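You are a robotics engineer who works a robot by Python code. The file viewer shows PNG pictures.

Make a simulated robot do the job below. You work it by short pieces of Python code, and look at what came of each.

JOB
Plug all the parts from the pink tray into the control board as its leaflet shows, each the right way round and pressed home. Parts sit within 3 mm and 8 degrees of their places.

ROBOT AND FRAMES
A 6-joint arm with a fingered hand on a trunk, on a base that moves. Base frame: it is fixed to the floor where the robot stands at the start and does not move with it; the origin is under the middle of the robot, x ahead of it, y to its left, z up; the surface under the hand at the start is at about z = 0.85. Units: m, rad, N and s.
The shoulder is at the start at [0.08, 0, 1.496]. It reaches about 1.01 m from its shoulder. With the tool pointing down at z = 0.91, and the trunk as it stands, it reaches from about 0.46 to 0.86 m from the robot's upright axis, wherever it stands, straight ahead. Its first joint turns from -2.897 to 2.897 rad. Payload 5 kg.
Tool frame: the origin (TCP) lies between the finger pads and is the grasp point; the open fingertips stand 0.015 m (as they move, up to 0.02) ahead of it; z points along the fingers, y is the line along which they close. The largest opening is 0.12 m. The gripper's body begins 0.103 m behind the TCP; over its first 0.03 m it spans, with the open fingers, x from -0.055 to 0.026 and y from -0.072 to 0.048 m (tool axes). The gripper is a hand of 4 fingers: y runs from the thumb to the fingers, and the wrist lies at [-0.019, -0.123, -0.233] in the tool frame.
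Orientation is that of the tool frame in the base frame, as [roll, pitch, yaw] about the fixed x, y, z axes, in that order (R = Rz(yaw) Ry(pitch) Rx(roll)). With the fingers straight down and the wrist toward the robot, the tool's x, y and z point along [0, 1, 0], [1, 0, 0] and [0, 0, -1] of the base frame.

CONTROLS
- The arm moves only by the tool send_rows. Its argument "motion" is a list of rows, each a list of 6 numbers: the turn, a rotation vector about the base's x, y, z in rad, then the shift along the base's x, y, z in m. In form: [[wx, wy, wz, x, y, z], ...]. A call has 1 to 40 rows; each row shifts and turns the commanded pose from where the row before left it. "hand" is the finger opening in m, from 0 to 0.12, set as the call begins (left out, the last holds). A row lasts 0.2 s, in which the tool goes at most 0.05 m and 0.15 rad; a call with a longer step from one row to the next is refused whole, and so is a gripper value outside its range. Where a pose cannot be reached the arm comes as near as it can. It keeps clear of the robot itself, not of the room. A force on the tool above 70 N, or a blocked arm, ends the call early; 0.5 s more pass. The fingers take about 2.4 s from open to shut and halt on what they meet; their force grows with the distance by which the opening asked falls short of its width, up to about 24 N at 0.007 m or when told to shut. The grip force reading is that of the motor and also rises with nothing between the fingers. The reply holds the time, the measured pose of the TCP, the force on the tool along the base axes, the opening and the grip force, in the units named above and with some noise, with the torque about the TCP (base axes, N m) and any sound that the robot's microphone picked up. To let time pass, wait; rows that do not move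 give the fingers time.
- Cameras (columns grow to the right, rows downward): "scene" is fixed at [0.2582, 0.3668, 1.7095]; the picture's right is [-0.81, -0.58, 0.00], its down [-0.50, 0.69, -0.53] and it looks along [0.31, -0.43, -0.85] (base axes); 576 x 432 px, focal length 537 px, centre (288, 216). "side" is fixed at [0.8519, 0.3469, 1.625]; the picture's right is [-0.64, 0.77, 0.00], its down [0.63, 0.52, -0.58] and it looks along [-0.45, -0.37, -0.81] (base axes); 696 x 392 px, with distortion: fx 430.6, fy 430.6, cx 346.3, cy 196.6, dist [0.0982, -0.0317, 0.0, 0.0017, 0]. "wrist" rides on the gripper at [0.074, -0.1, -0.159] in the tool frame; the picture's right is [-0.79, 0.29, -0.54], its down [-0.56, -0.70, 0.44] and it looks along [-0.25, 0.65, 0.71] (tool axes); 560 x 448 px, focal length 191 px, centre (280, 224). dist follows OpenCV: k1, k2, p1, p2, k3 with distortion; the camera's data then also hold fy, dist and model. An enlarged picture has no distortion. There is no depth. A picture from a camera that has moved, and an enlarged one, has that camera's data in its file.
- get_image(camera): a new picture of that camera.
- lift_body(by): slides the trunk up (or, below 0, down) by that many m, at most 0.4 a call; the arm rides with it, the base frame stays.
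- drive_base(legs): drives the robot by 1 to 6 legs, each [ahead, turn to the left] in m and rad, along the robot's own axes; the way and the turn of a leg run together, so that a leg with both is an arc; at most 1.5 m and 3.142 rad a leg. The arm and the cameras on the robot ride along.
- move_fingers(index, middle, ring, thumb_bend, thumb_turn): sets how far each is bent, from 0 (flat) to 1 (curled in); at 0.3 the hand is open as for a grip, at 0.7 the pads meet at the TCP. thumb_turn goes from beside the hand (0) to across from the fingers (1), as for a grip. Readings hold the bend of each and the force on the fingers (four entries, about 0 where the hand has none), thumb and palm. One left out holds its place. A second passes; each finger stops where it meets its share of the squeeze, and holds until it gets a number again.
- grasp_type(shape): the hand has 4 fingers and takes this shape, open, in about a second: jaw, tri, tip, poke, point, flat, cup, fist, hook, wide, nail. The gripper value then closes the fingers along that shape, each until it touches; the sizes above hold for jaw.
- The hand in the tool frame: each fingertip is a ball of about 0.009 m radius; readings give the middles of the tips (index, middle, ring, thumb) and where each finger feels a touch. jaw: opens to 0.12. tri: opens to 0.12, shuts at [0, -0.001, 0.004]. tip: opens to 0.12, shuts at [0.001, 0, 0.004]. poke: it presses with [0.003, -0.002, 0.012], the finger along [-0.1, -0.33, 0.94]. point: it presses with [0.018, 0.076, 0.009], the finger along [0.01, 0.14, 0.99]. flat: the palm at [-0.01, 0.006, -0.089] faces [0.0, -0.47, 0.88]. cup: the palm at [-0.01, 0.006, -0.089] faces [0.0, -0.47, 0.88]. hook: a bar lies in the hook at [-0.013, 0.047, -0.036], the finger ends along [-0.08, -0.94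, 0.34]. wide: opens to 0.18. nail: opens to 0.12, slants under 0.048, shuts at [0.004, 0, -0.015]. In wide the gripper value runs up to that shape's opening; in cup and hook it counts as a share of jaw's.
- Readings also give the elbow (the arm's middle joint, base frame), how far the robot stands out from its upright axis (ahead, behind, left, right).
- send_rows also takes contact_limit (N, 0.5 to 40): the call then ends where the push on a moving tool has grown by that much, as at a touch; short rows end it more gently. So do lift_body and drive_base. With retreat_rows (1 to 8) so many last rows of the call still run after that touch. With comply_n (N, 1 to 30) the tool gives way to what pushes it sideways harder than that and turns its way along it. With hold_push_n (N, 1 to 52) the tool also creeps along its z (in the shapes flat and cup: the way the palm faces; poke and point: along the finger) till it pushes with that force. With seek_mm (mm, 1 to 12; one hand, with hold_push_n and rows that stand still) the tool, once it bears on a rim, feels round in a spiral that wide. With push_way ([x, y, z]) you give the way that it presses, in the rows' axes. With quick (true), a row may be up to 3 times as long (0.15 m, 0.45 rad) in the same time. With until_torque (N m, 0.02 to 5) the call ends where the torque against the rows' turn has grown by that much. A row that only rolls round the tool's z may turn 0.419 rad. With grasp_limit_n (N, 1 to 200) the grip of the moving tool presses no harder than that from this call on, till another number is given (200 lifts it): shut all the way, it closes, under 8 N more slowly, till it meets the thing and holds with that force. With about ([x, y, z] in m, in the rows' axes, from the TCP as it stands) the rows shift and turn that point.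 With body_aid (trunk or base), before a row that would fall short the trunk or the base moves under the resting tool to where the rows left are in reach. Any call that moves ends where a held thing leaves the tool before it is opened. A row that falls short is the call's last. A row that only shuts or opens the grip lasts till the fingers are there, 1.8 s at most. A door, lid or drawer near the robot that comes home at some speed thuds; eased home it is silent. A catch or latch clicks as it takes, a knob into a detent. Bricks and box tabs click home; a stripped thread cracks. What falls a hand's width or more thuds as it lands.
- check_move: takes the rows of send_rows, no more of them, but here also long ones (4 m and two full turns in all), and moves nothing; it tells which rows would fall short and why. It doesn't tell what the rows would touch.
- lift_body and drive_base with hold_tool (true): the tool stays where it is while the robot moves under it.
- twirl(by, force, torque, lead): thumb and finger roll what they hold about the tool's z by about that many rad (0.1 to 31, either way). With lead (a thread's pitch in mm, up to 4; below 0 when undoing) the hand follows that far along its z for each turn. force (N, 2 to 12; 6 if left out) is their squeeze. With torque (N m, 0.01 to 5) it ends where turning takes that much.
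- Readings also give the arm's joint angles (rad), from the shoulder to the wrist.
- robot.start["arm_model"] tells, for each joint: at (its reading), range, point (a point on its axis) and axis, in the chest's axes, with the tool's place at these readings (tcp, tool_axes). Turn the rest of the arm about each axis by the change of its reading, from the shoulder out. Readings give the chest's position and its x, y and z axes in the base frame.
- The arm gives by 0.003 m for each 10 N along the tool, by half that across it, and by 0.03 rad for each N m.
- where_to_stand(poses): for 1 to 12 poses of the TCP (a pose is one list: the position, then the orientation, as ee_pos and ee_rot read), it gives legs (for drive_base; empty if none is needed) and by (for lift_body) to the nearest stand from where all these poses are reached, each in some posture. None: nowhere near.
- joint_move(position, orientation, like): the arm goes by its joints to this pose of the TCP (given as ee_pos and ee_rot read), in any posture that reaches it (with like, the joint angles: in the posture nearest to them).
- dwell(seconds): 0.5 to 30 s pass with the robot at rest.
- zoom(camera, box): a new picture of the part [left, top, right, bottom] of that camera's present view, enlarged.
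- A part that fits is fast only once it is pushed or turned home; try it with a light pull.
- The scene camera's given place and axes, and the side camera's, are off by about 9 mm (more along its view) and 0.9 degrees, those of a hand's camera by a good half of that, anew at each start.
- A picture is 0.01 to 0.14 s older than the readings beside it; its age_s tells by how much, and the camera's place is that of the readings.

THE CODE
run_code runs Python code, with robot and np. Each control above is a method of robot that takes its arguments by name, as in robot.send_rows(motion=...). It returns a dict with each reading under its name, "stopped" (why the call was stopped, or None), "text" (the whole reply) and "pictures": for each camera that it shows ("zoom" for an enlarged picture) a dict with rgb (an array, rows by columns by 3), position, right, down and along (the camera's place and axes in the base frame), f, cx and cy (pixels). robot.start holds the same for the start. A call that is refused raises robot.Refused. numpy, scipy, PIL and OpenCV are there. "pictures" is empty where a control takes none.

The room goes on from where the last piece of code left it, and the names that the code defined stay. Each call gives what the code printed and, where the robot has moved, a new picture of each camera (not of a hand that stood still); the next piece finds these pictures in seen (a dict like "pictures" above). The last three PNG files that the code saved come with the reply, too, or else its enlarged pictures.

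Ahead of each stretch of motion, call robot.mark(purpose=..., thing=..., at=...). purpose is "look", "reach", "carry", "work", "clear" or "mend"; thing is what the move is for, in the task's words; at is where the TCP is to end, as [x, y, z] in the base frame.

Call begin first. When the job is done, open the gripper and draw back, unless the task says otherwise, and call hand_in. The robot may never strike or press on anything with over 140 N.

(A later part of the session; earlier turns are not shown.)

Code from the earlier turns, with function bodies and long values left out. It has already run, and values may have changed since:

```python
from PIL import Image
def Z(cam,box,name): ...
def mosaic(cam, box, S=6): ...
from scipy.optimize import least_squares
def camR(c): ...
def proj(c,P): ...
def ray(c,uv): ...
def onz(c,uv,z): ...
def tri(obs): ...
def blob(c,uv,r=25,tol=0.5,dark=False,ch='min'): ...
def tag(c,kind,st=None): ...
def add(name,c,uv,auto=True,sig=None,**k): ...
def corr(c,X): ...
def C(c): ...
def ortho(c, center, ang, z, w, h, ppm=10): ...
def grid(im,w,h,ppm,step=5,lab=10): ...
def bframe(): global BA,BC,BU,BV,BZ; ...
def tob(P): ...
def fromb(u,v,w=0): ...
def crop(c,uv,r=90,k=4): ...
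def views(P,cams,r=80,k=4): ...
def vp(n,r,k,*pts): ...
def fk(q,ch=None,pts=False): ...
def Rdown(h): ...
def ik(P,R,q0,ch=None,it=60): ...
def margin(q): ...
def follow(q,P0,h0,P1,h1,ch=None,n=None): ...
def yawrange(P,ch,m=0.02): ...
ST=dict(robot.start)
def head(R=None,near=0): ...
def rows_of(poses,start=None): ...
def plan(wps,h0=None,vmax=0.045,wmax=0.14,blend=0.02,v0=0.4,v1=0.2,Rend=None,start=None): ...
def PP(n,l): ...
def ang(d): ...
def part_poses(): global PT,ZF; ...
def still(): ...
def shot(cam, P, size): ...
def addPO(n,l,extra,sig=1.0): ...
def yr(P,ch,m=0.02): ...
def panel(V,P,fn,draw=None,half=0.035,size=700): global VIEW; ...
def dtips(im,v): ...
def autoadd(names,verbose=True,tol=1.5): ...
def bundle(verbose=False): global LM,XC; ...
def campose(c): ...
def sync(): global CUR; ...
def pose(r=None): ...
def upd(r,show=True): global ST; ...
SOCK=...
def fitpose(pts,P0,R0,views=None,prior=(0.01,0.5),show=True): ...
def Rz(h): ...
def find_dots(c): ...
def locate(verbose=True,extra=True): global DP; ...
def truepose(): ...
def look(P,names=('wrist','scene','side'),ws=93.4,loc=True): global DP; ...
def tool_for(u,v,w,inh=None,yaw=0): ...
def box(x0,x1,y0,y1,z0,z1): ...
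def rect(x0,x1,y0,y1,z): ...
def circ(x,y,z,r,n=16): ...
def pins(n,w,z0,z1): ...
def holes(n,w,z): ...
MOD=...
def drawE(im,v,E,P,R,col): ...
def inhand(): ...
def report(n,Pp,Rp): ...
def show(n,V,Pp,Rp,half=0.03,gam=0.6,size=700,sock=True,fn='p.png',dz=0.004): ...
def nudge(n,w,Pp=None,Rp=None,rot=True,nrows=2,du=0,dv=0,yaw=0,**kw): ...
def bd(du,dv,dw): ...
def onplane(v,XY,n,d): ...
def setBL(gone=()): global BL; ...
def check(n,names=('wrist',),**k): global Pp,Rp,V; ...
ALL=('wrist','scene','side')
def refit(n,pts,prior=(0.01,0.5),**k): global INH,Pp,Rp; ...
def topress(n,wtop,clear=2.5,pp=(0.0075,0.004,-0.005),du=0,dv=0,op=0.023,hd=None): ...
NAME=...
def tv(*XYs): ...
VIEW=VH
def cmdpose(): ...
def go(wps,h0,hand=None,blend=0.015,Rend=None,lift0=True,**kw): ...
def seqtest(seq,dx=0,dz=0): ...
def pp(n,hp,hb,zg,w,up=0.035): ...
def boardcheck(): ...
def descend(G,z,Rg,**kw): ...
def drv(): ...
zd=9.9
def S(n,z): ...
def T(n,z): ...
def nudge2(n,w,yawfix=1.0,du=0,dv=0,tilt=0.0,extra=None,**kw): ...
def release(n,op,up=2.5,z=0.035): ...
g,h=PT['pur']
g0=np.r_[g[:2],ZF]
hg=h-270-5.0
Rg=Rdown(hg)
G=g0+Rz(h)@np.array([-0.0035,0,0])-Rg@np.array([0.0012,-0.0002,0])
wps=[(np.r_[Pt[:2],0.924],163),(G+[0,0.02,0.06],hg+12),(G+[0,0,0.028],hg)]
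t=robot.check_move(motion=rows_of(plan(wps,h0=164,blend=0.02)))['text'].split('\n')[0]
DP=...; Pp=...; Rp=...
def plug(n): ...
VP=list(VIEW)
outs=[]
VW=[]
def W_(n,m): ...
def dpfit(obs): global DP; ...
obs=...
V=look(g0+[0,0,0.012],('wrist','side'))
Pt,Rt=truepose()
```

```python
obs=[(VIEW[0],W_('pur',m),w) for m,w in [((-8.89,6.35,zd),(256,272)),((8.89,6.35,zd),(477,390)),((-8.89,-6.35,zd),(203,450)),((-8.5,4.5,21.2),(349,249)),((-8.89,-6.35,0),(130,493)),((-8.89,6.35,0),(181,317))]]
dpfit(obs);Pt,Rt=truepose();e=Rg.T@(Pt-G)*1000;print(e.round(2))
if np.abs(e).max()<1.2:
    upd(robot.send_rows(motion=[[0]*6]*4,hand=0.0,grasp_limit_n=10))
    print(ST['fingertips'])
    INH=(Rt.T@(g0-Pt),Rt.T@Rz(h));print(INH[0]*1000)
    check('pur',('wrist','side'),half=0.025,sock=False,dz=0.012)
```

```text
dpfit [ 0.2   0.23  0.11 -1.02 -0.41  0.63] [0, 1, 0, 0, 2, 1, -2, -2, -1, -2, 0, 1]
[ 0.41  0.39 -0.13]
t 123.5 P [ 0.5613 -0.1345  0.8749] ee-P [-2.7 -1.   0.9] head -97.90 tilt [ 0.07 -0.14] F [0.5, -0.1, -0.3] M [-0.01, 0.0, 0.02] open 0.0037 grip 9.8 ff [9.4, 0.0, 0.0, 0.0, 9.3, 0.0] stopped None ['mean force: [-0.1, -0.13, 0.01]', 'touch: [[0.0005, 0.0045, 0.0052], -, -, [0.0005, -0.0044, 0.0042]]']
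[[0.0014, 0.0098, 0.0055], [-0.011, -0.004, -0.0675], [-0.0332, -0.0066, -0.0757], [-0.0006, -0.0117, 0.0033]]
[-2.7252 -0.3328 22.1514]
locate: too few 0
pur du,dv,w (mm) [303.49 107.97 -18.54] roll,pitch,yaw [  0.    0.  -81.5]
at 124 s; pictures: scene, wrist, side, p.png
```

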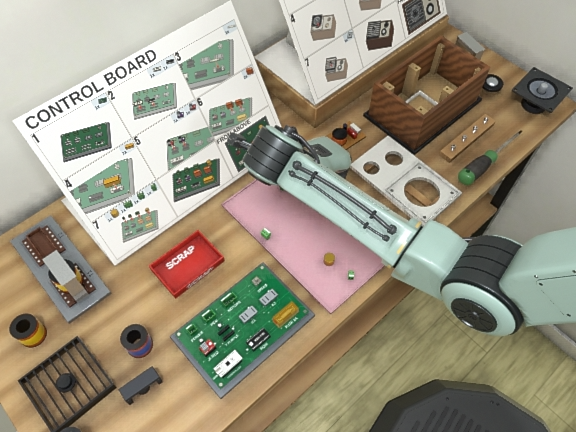

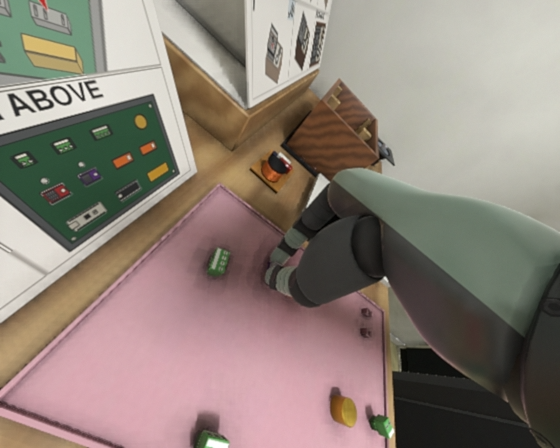

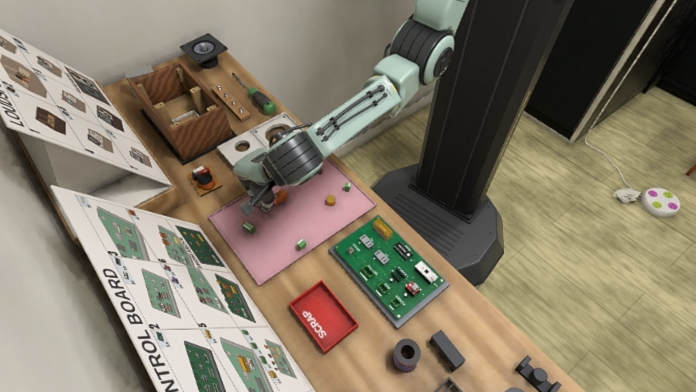

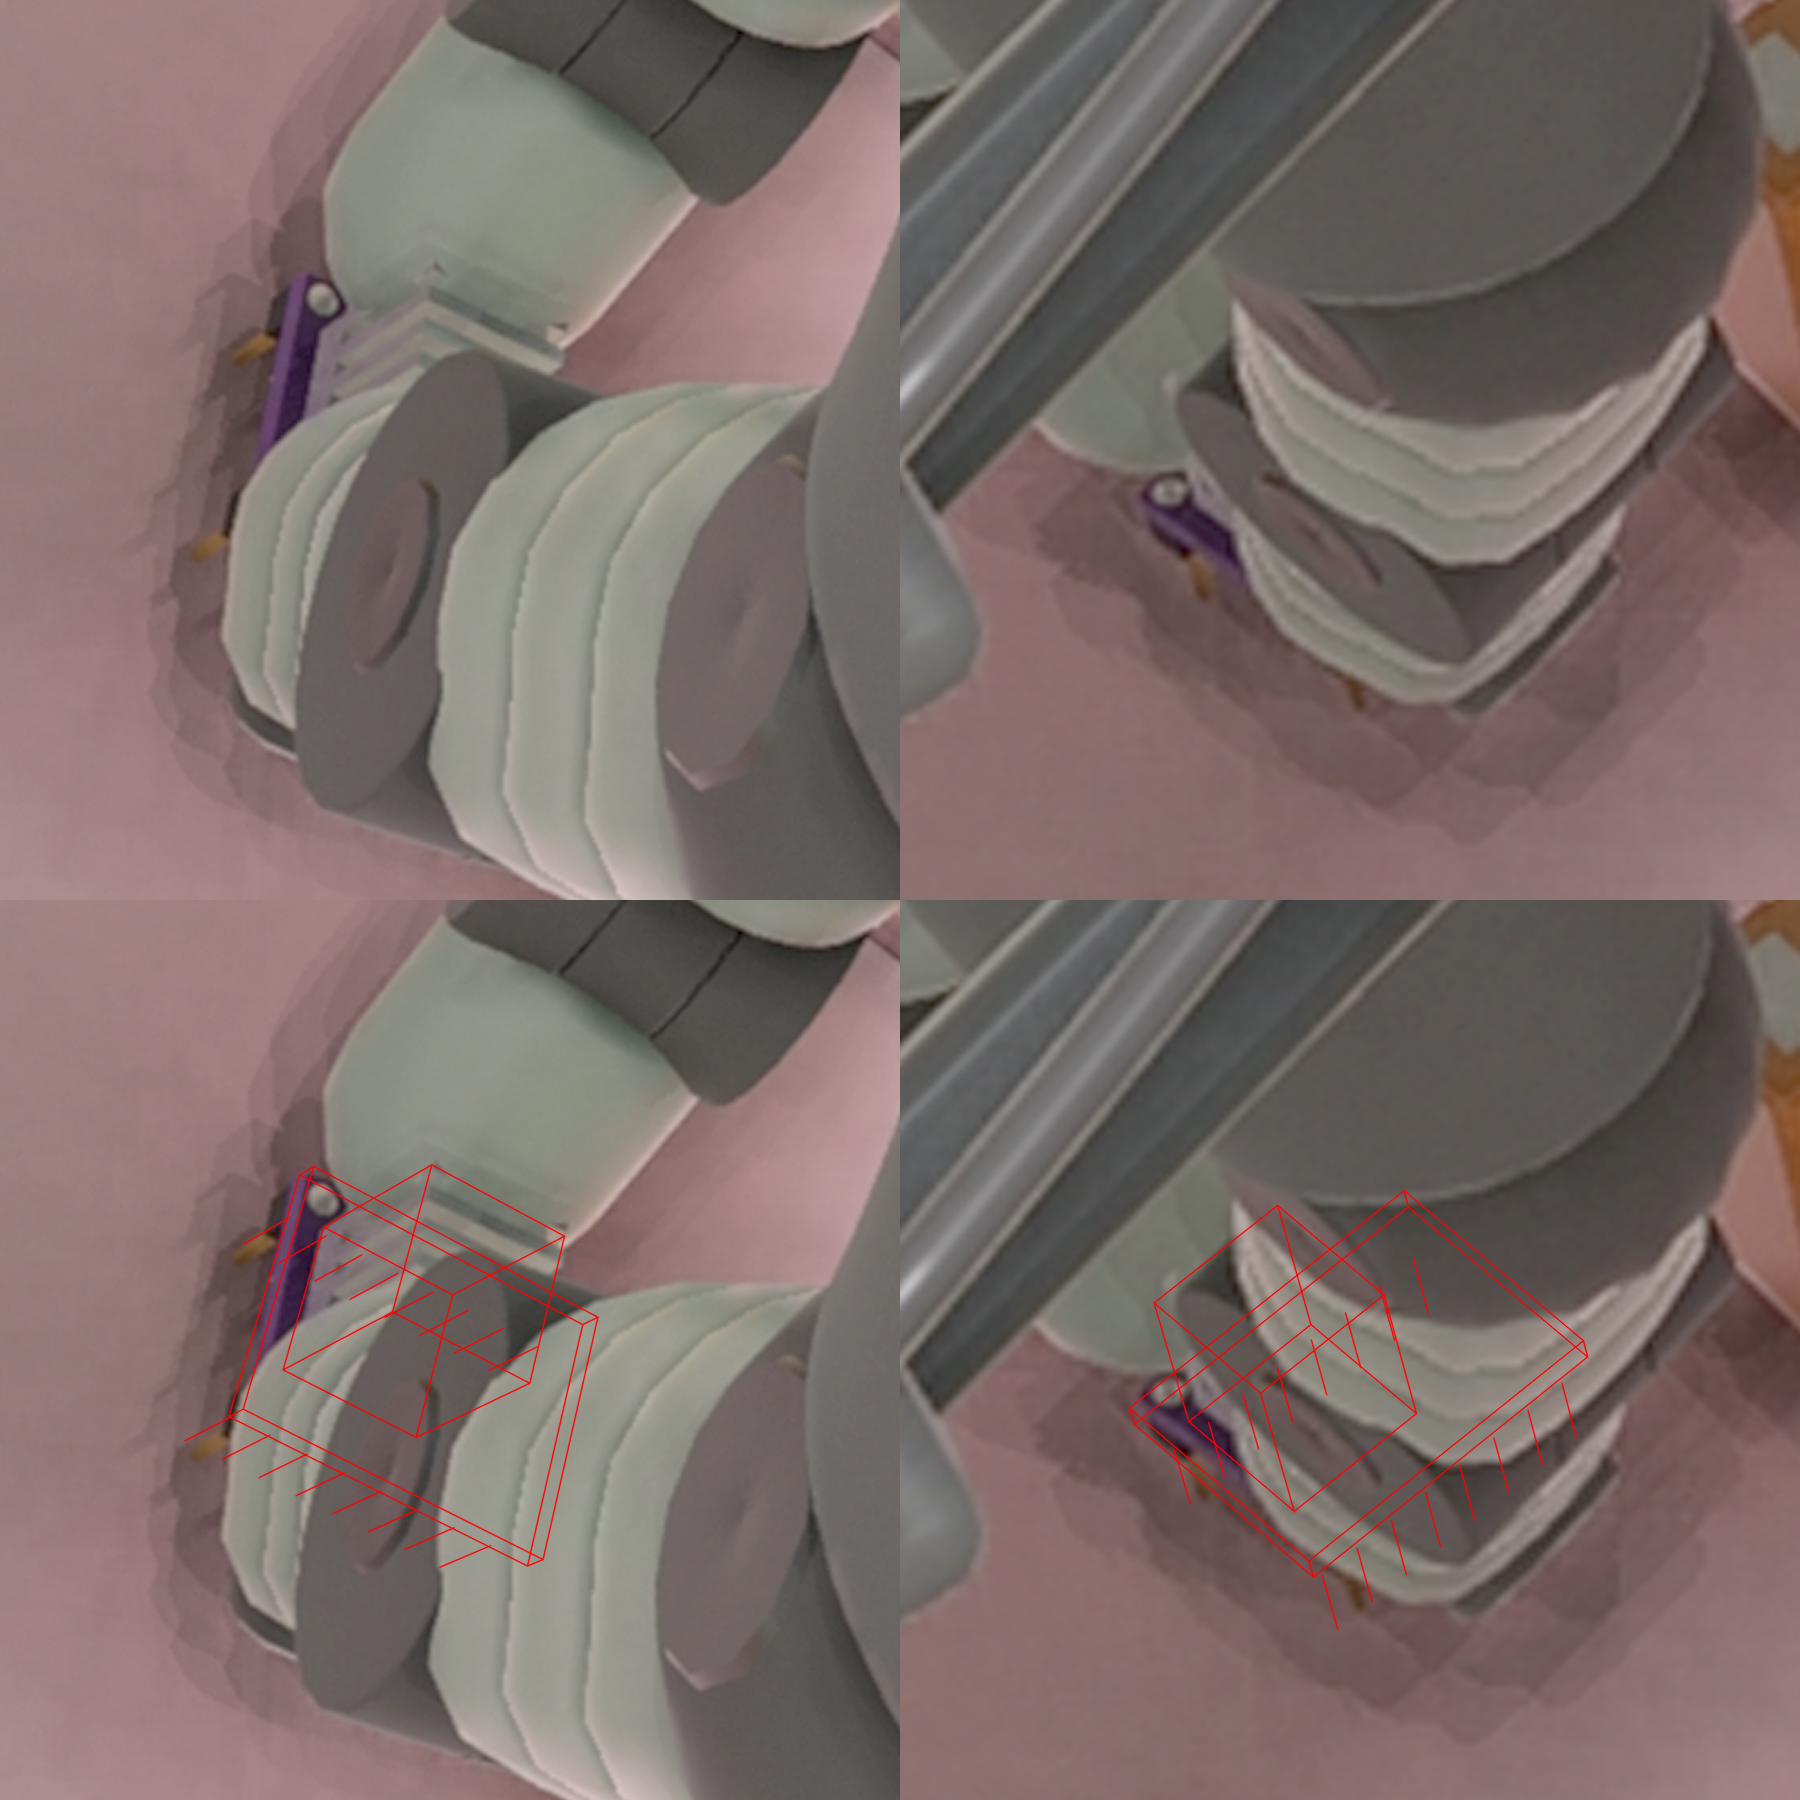

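```python
setBL(gone=['romdot','red','pur'])
G,Rg=tool_for(*SOCK['pur'],14.5);hg=head(Rg,near=-15);print(G,hg)
robot.mark(purpose='carry',thing='purple driver',at=(G-[0,0,0.0115]).tolist())
Pt,Rt=truepose()
go([(Pt+[0.002,0,0.062],-97),(G+[0,0,0.028],hg),(G,hg)],-98,blend=0.022,Rend=Rg)
check('pur',ALL,half=0.025,dz=0.004)
```

```text
[0.5148 0.1876 0.908 ] -16.437595040965096
15 rows every row is in reach
t 127.0 P [0.5147 0.1902 0.9071] ee-P [-1.7 -0.8  0.1] head -16.47 tilt [ 0.22 -0.15] F [-0.1, 0.7, 0.1] M [-0.01, -0.03, 0.04] open 0.0037 grip 9.7 ff [9.4, 0.1, 0.1, 0.1, 9.3, 0.1] stopped None ['touch: [[0.0016, 0.0042, 0.0048], -, -, [0.0014, -0.0054, 0.0046]]']
locate n 16 median px 0.15 bad 3 dpose [-1.3  0.7 -0.3 -0.6 -1.3  0.9]
pur du,dv,w (mm) [-1.06 -0.85 14.6 ] roll,pitch,yaw [ 0.1 -0.2 -0.1]
at 127 s; pictures: scene, wrist, side, p.png
```

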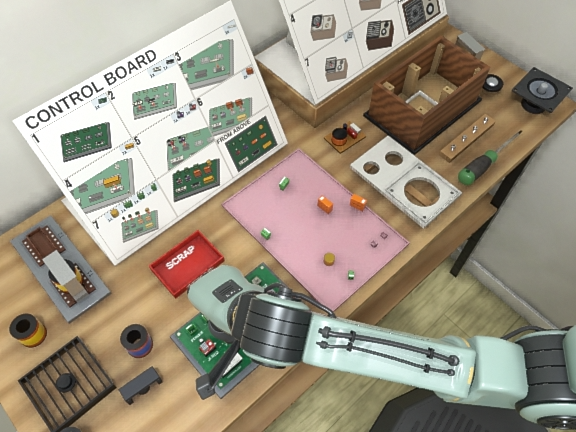

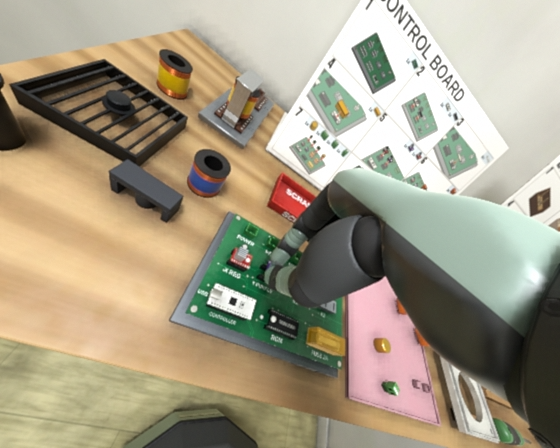

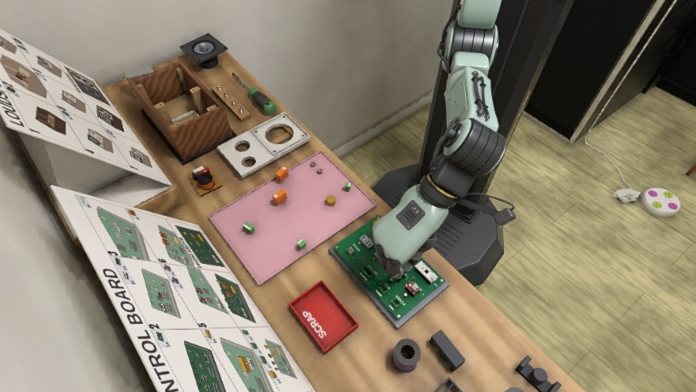

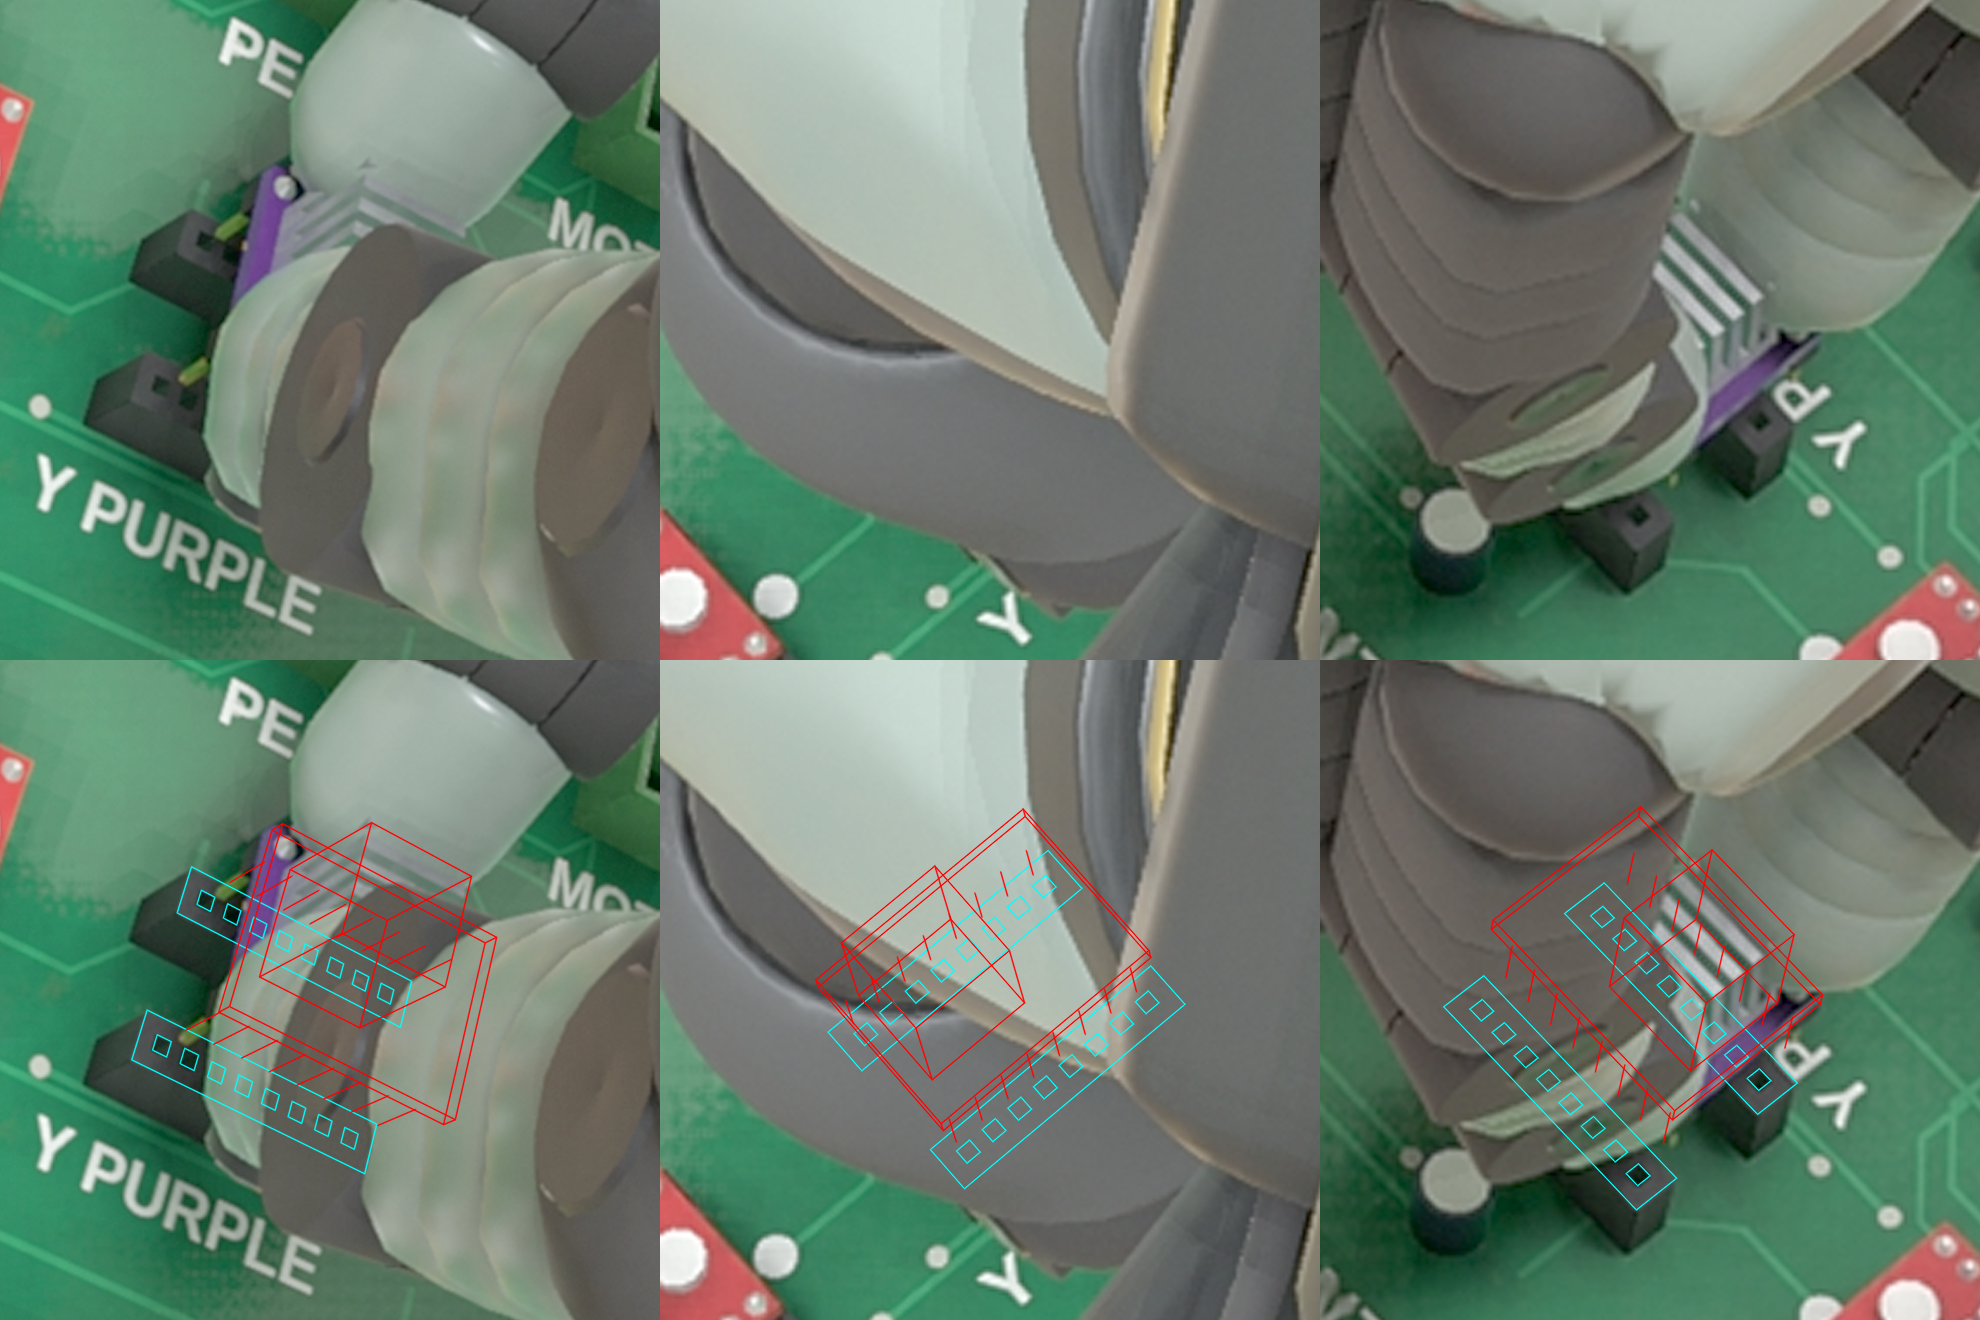

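```python
V={k:V[k] for k in ('wrist','side')}
show('pur',V,Pp,Rp,half=0.016,size=950,dz=0.008,gam=0.55)
```

```text
at 127 s; pictures: p.png
```

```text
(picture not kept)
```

```python
pts=[((-8.89,6.35,zd),(315,187)),((-8.89,6.35,0),(167,297)),((-8.89,-6.35,0),(86,617)),((-8.5,4.5,21.2),(500,123)),((-8.5,2.03,21.2),(491,176)),((0.5,2.03,21.2),(713,290)),((-8.5,0,21.2),(480,226)),((-8.5,-2.03,21.2),(469,278)),
((-8.5,-2.03,21.2),(1658,461)),((-8.5,0,21.2),(1614,496)),((-8.5,2.03,21.2),(1571,532)),((-8.5,4.05,21.2),(1529,566)),((0.5,-2.03,21.2),(1470,274)),((-8.89,6.35,0),(1465,877)),((-10.15,-7.65,9.6),(1798,540))]
refit('pur',pts,half=0.016,dz=0.008,gam=0.55)
```

```text
fit P [0.5124 0.1867 0.8856] rpy [  -5.     0.7 -100.9] res [3, 1, 0, -6, 2, -4, 3, -9, -1, 2, -2, 5, -1, 5, -1, 7, 0, 0, 0, 3, -2, 4, -4, 8, 2, 1, 2, -4, 4, -8]
pur du,dv,w (mm) [-1.31 -1.6  14.3 ] roll,pitch,yaw [-5.   0.7  0.7]
INH [-2.5425 -1.1067 22.4552]
at 127 s; pictures: p.png
```

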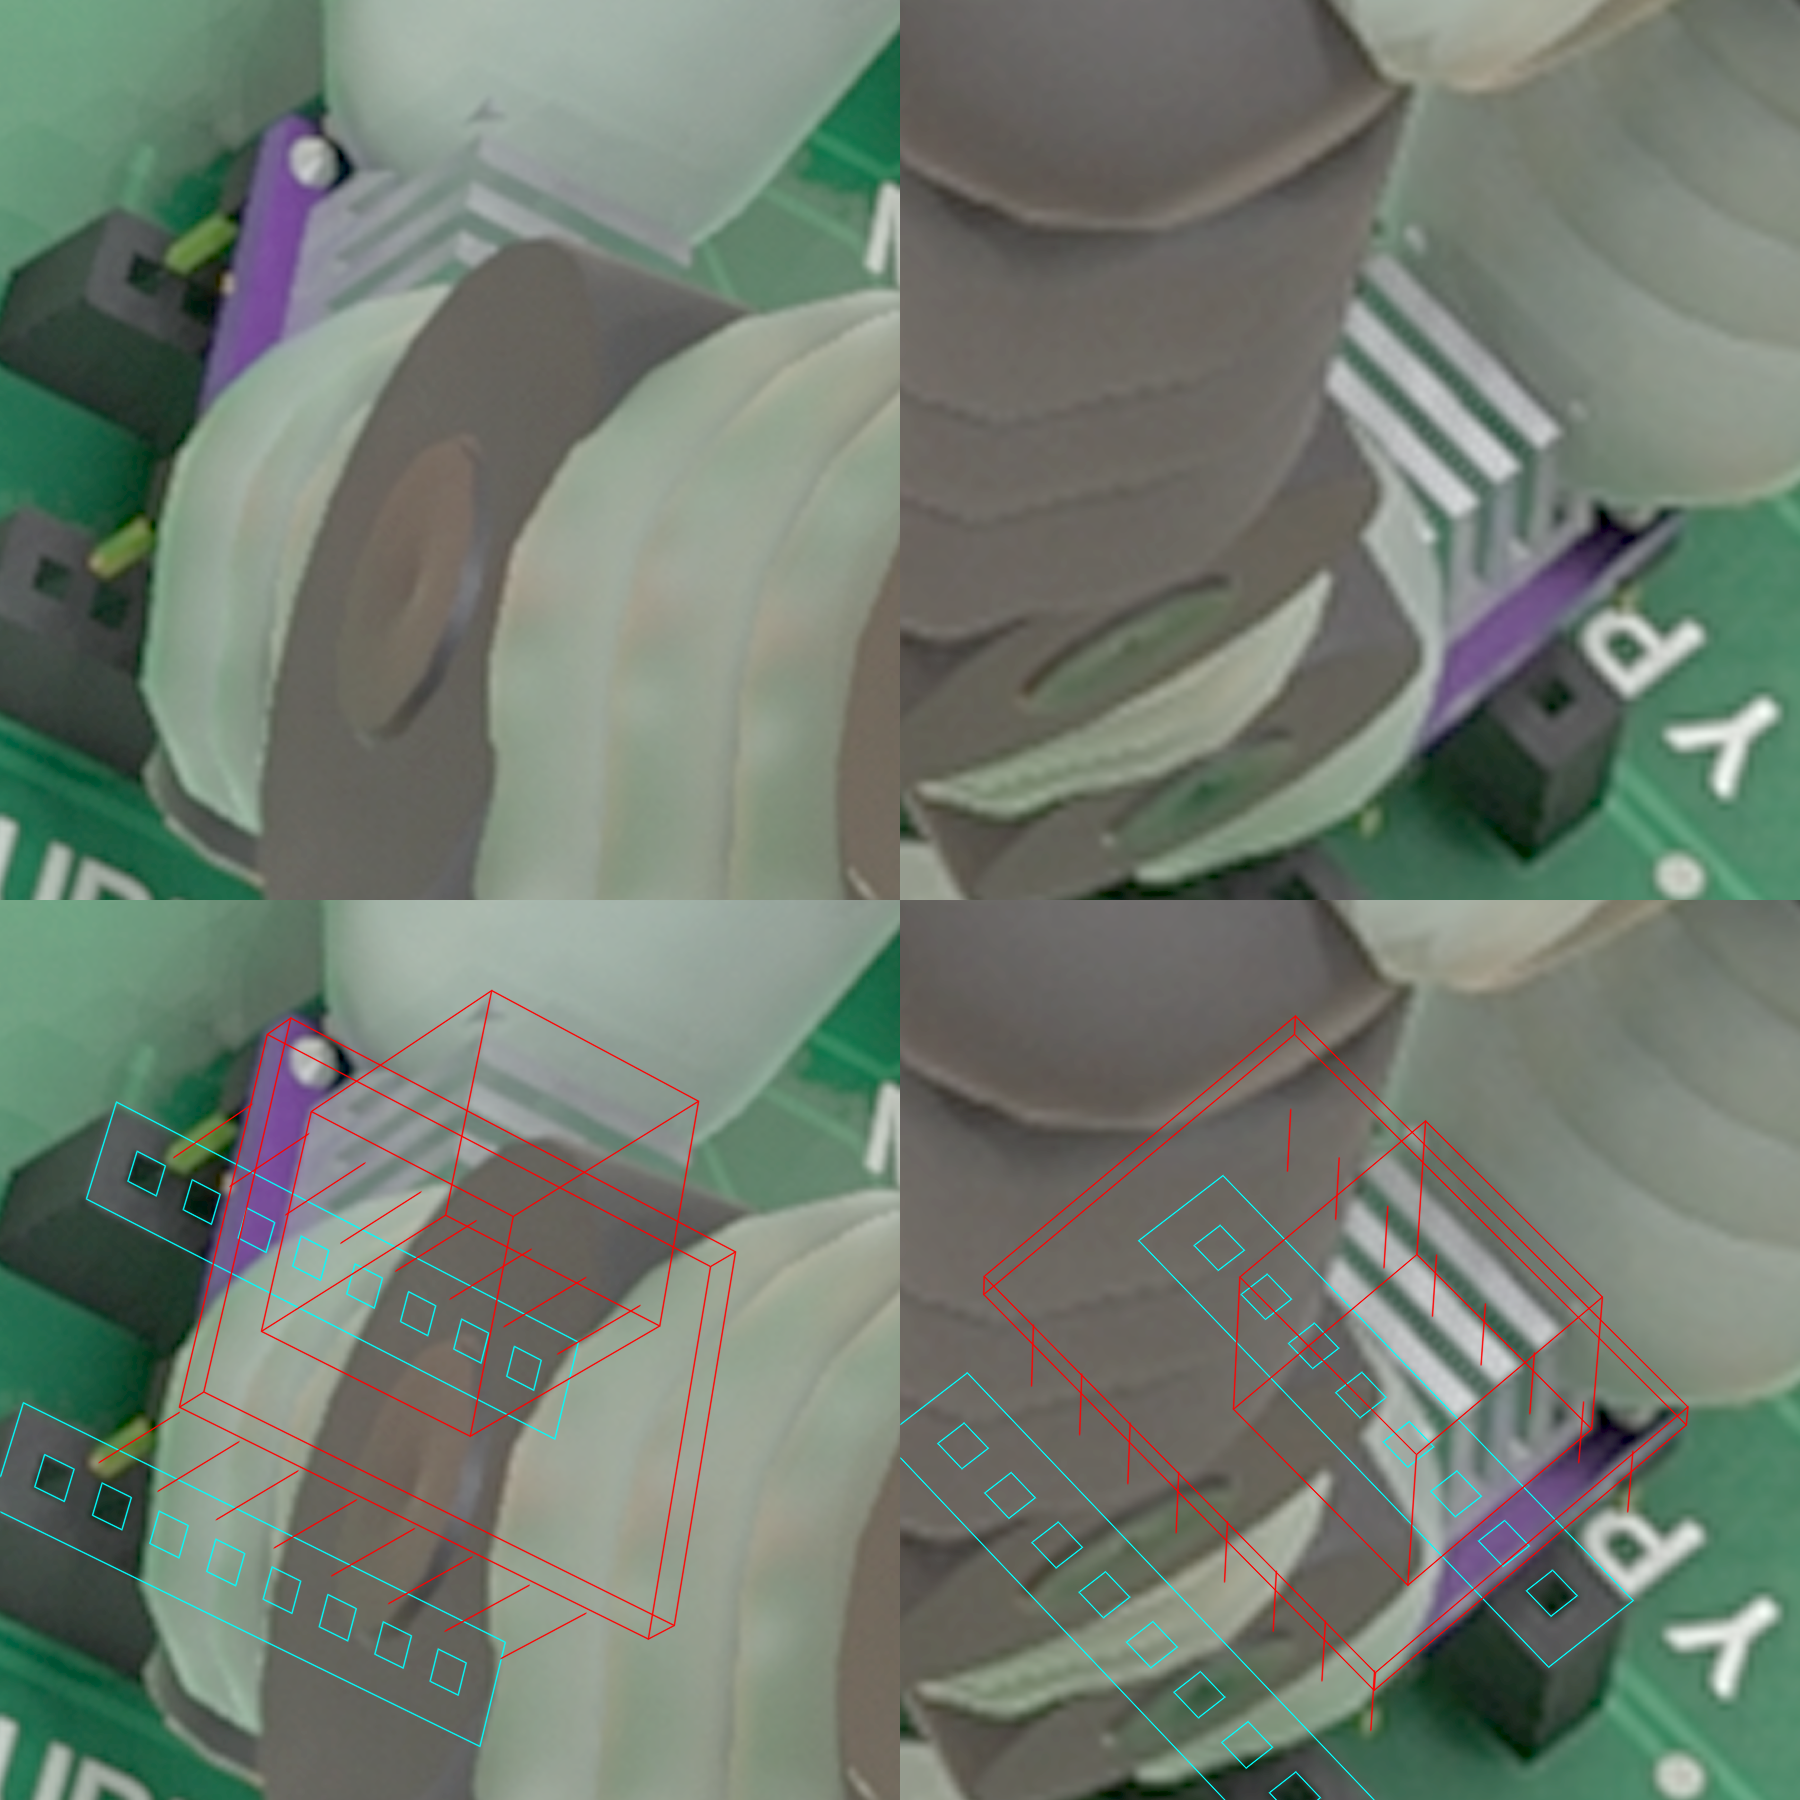

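```python
nudge2('pur',9.7,yawfix=1,tilt=0.9,contact_limit=4)
check('pur',('wrist','side'),half=0.016,dz=0.006,gam=0.55)
```

```text
nudge [-0.33 -1.03 -4.59] [-1.51 -4.25 -0.72]
t 127.9 P [0.5121 0.188  0.9035] ee-P [ 0.6  0.2 -0.4] head -16.95 tilt [ 4.11 -1.67] F [0.6, 0.0, 0.1] M [-0.01, 0.02, 0.01] open 0.0037 grip 10.0 ff [9.3, 0.0, 0.0, 0.1, 9.4, 0.0] stopped None ['touch: [[0.002, 0.0048, 0.005], -, -, [0.0006, -0.0047, 0.0038]]']
locate n 16 median px 0.18 bad 1 dpose [-1.5 -0.2 -0.9  1.4 -0.5 -0.3]
pur du,dv,w (mm) [ 0.41 -0.35  9.47] roll,pitch,yaw [-0.8 -0.   0.2]
at 128 s; pictures: scene, wrist, side, p.png
```

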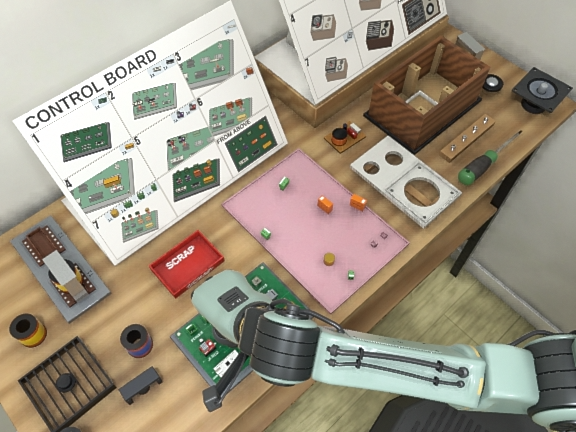

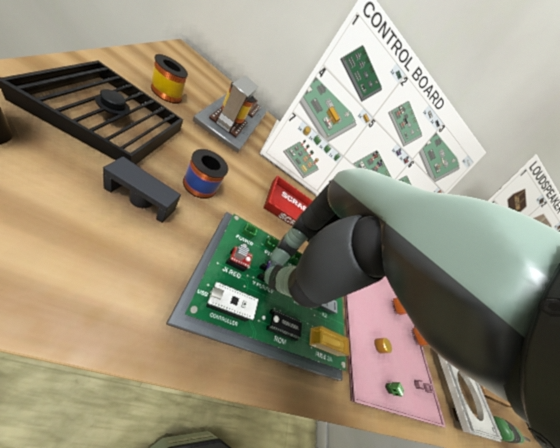

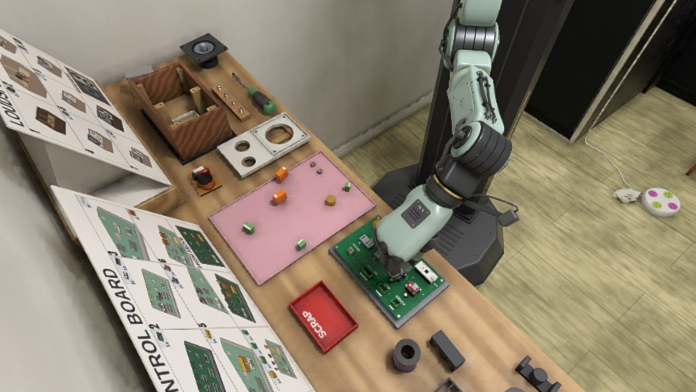

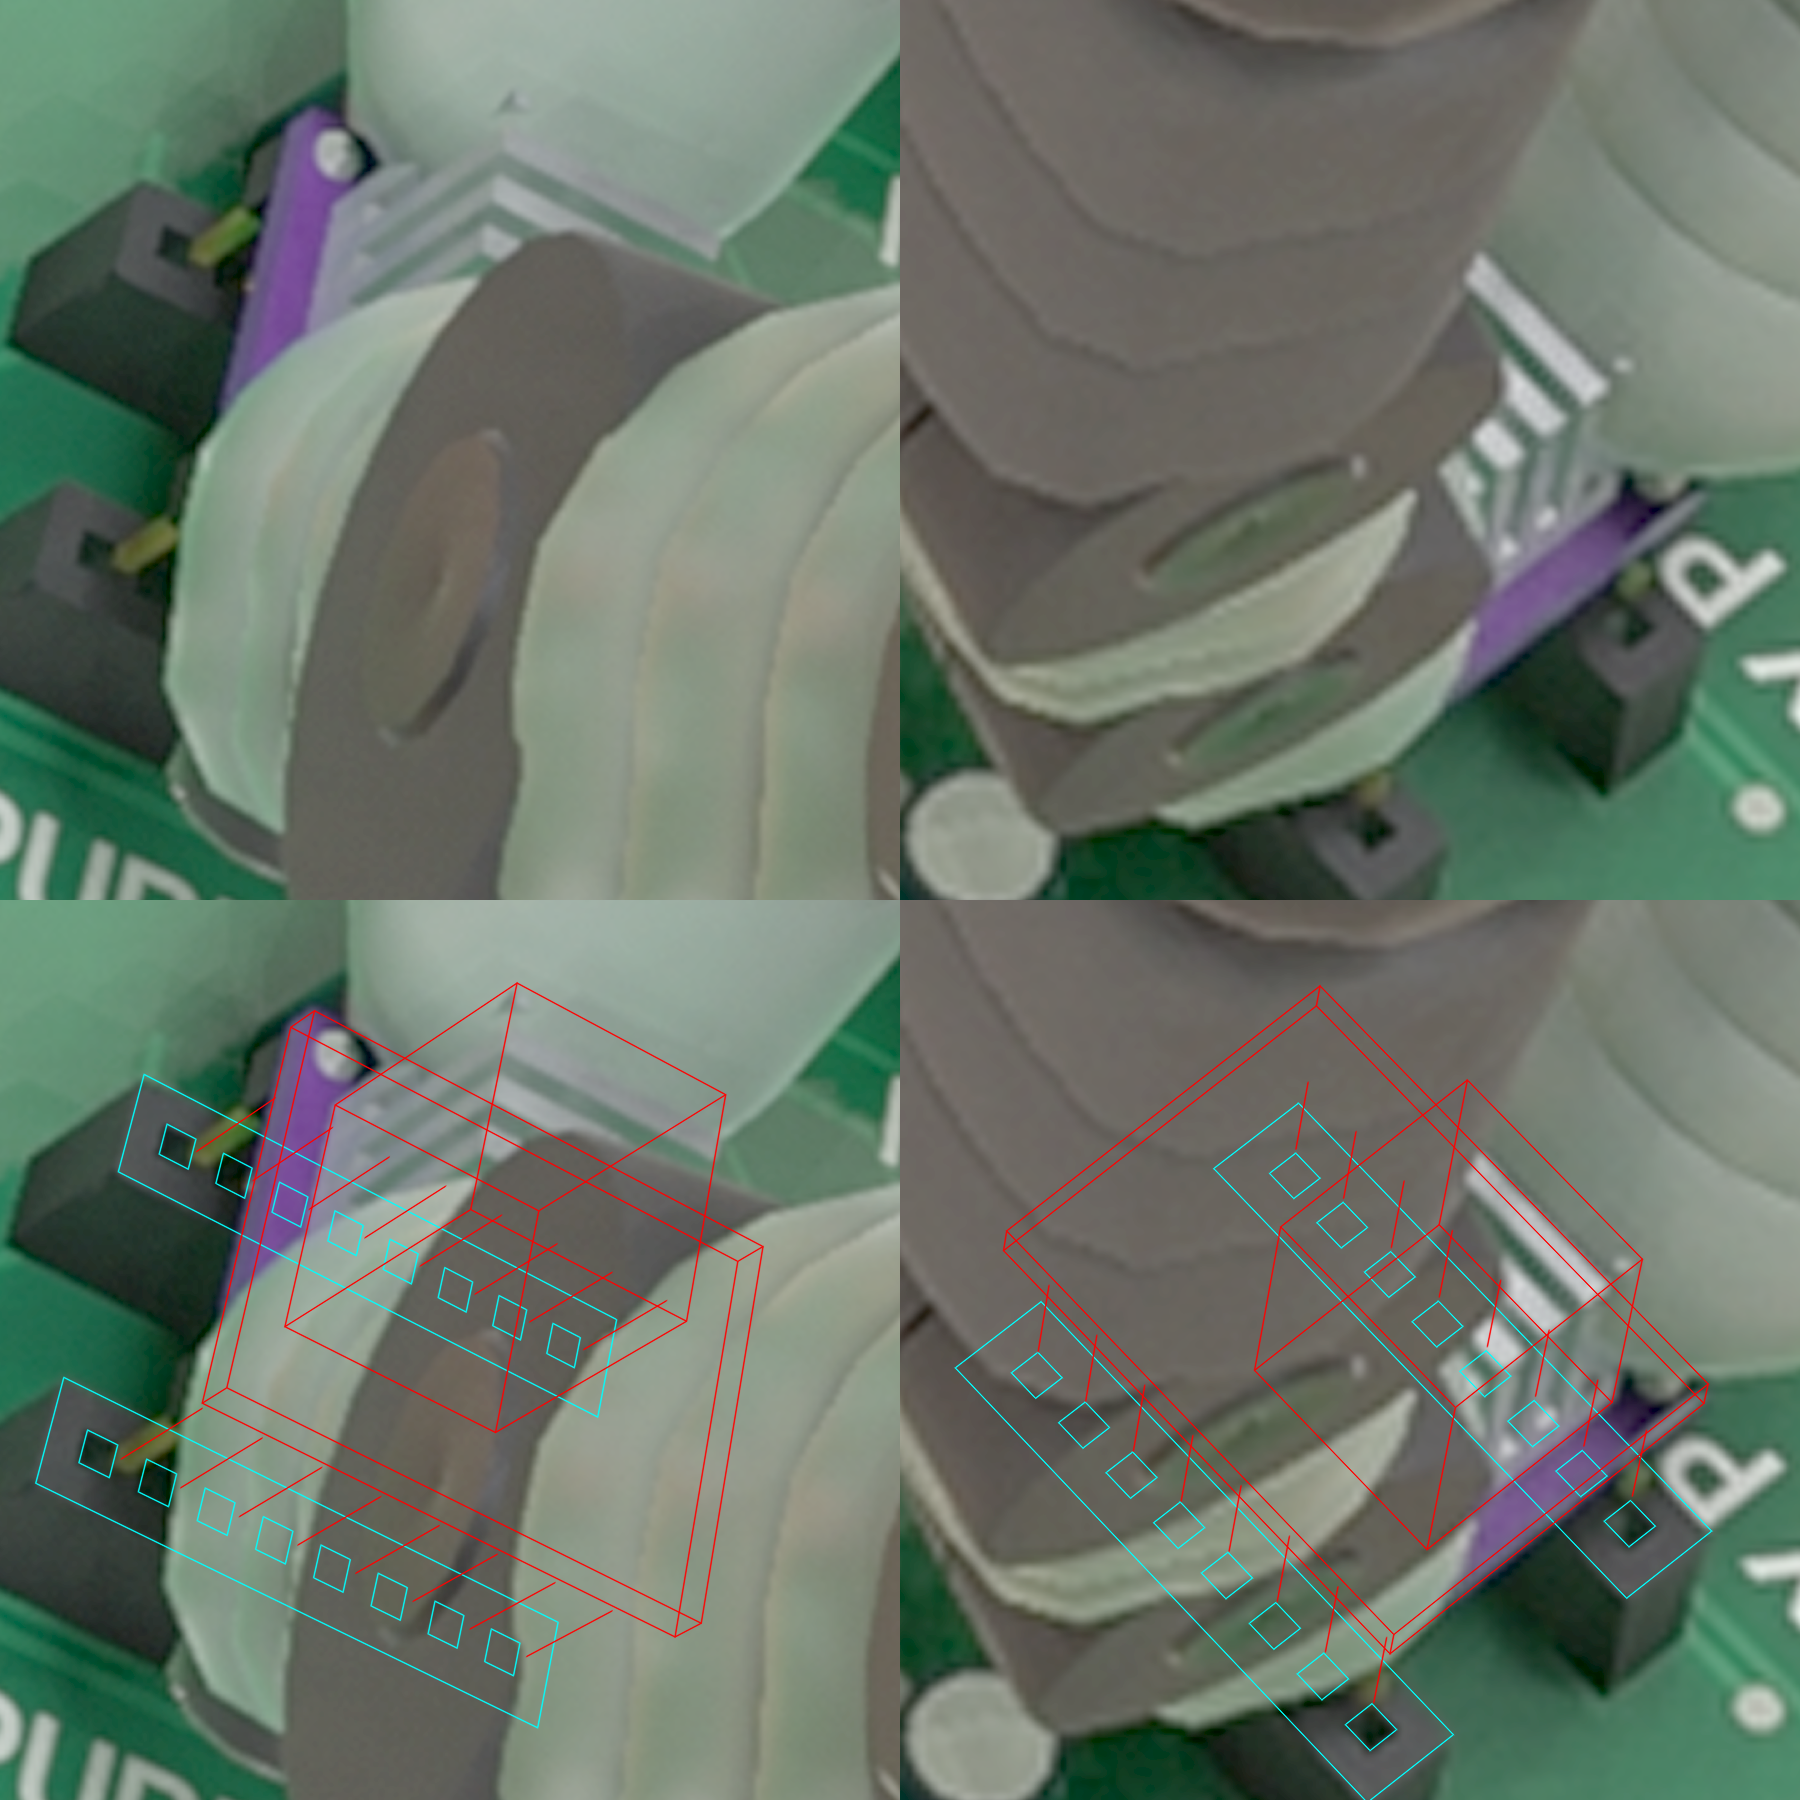

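```python
Pt,Rt=truepose()
robot.mark(purpose='work',thing='purple driver',at=(Pt-[0,0,0.0065]).tolist())
rows=[bd(-0.45,0.5,-0.5),bd(0,0,-1.5),bd(0,0,-2),bd(0,0,-2),bd(0,0,-2),bd(0,0,-1.7),bd(0,0,-1.5)]
upd(robot.send_rows(motion=rows,contact_limit=16,grasp_limit_n=14))
check('pur',('wrist','side'),half=0.018,dz=0.008,gam=0.55)
```

```text
t 129.6 P [0.5137 0.1906 0.8961] ee-P [-0.5 -1.8  1.9] head -16.91 tilt [ 4.32 -1.38] F [-1.7, 3.4, 7.4] M [0.01, 0.08, -0.05] open 0.0039 grip 13.4 ff [14.5, 0.0, 0.1, 0.0, 16.2, 0.0] stopped None ['touch: [[0.0035, 0.0036, 0.0041], -, -, [0.0017, -0.0055, 0.0041]]']
locate n 15 median px 0.22 bad 2 dpose [-3.4  1.  -1.9  0.4 -1.9  0.7]
pur du,dv,w (mm) [-0.89  0.06  3.07] roll,pitch,yaw [-0.7  0.2  0.2]
at 130 s; pictures: scene, wrist, side, p.png
```

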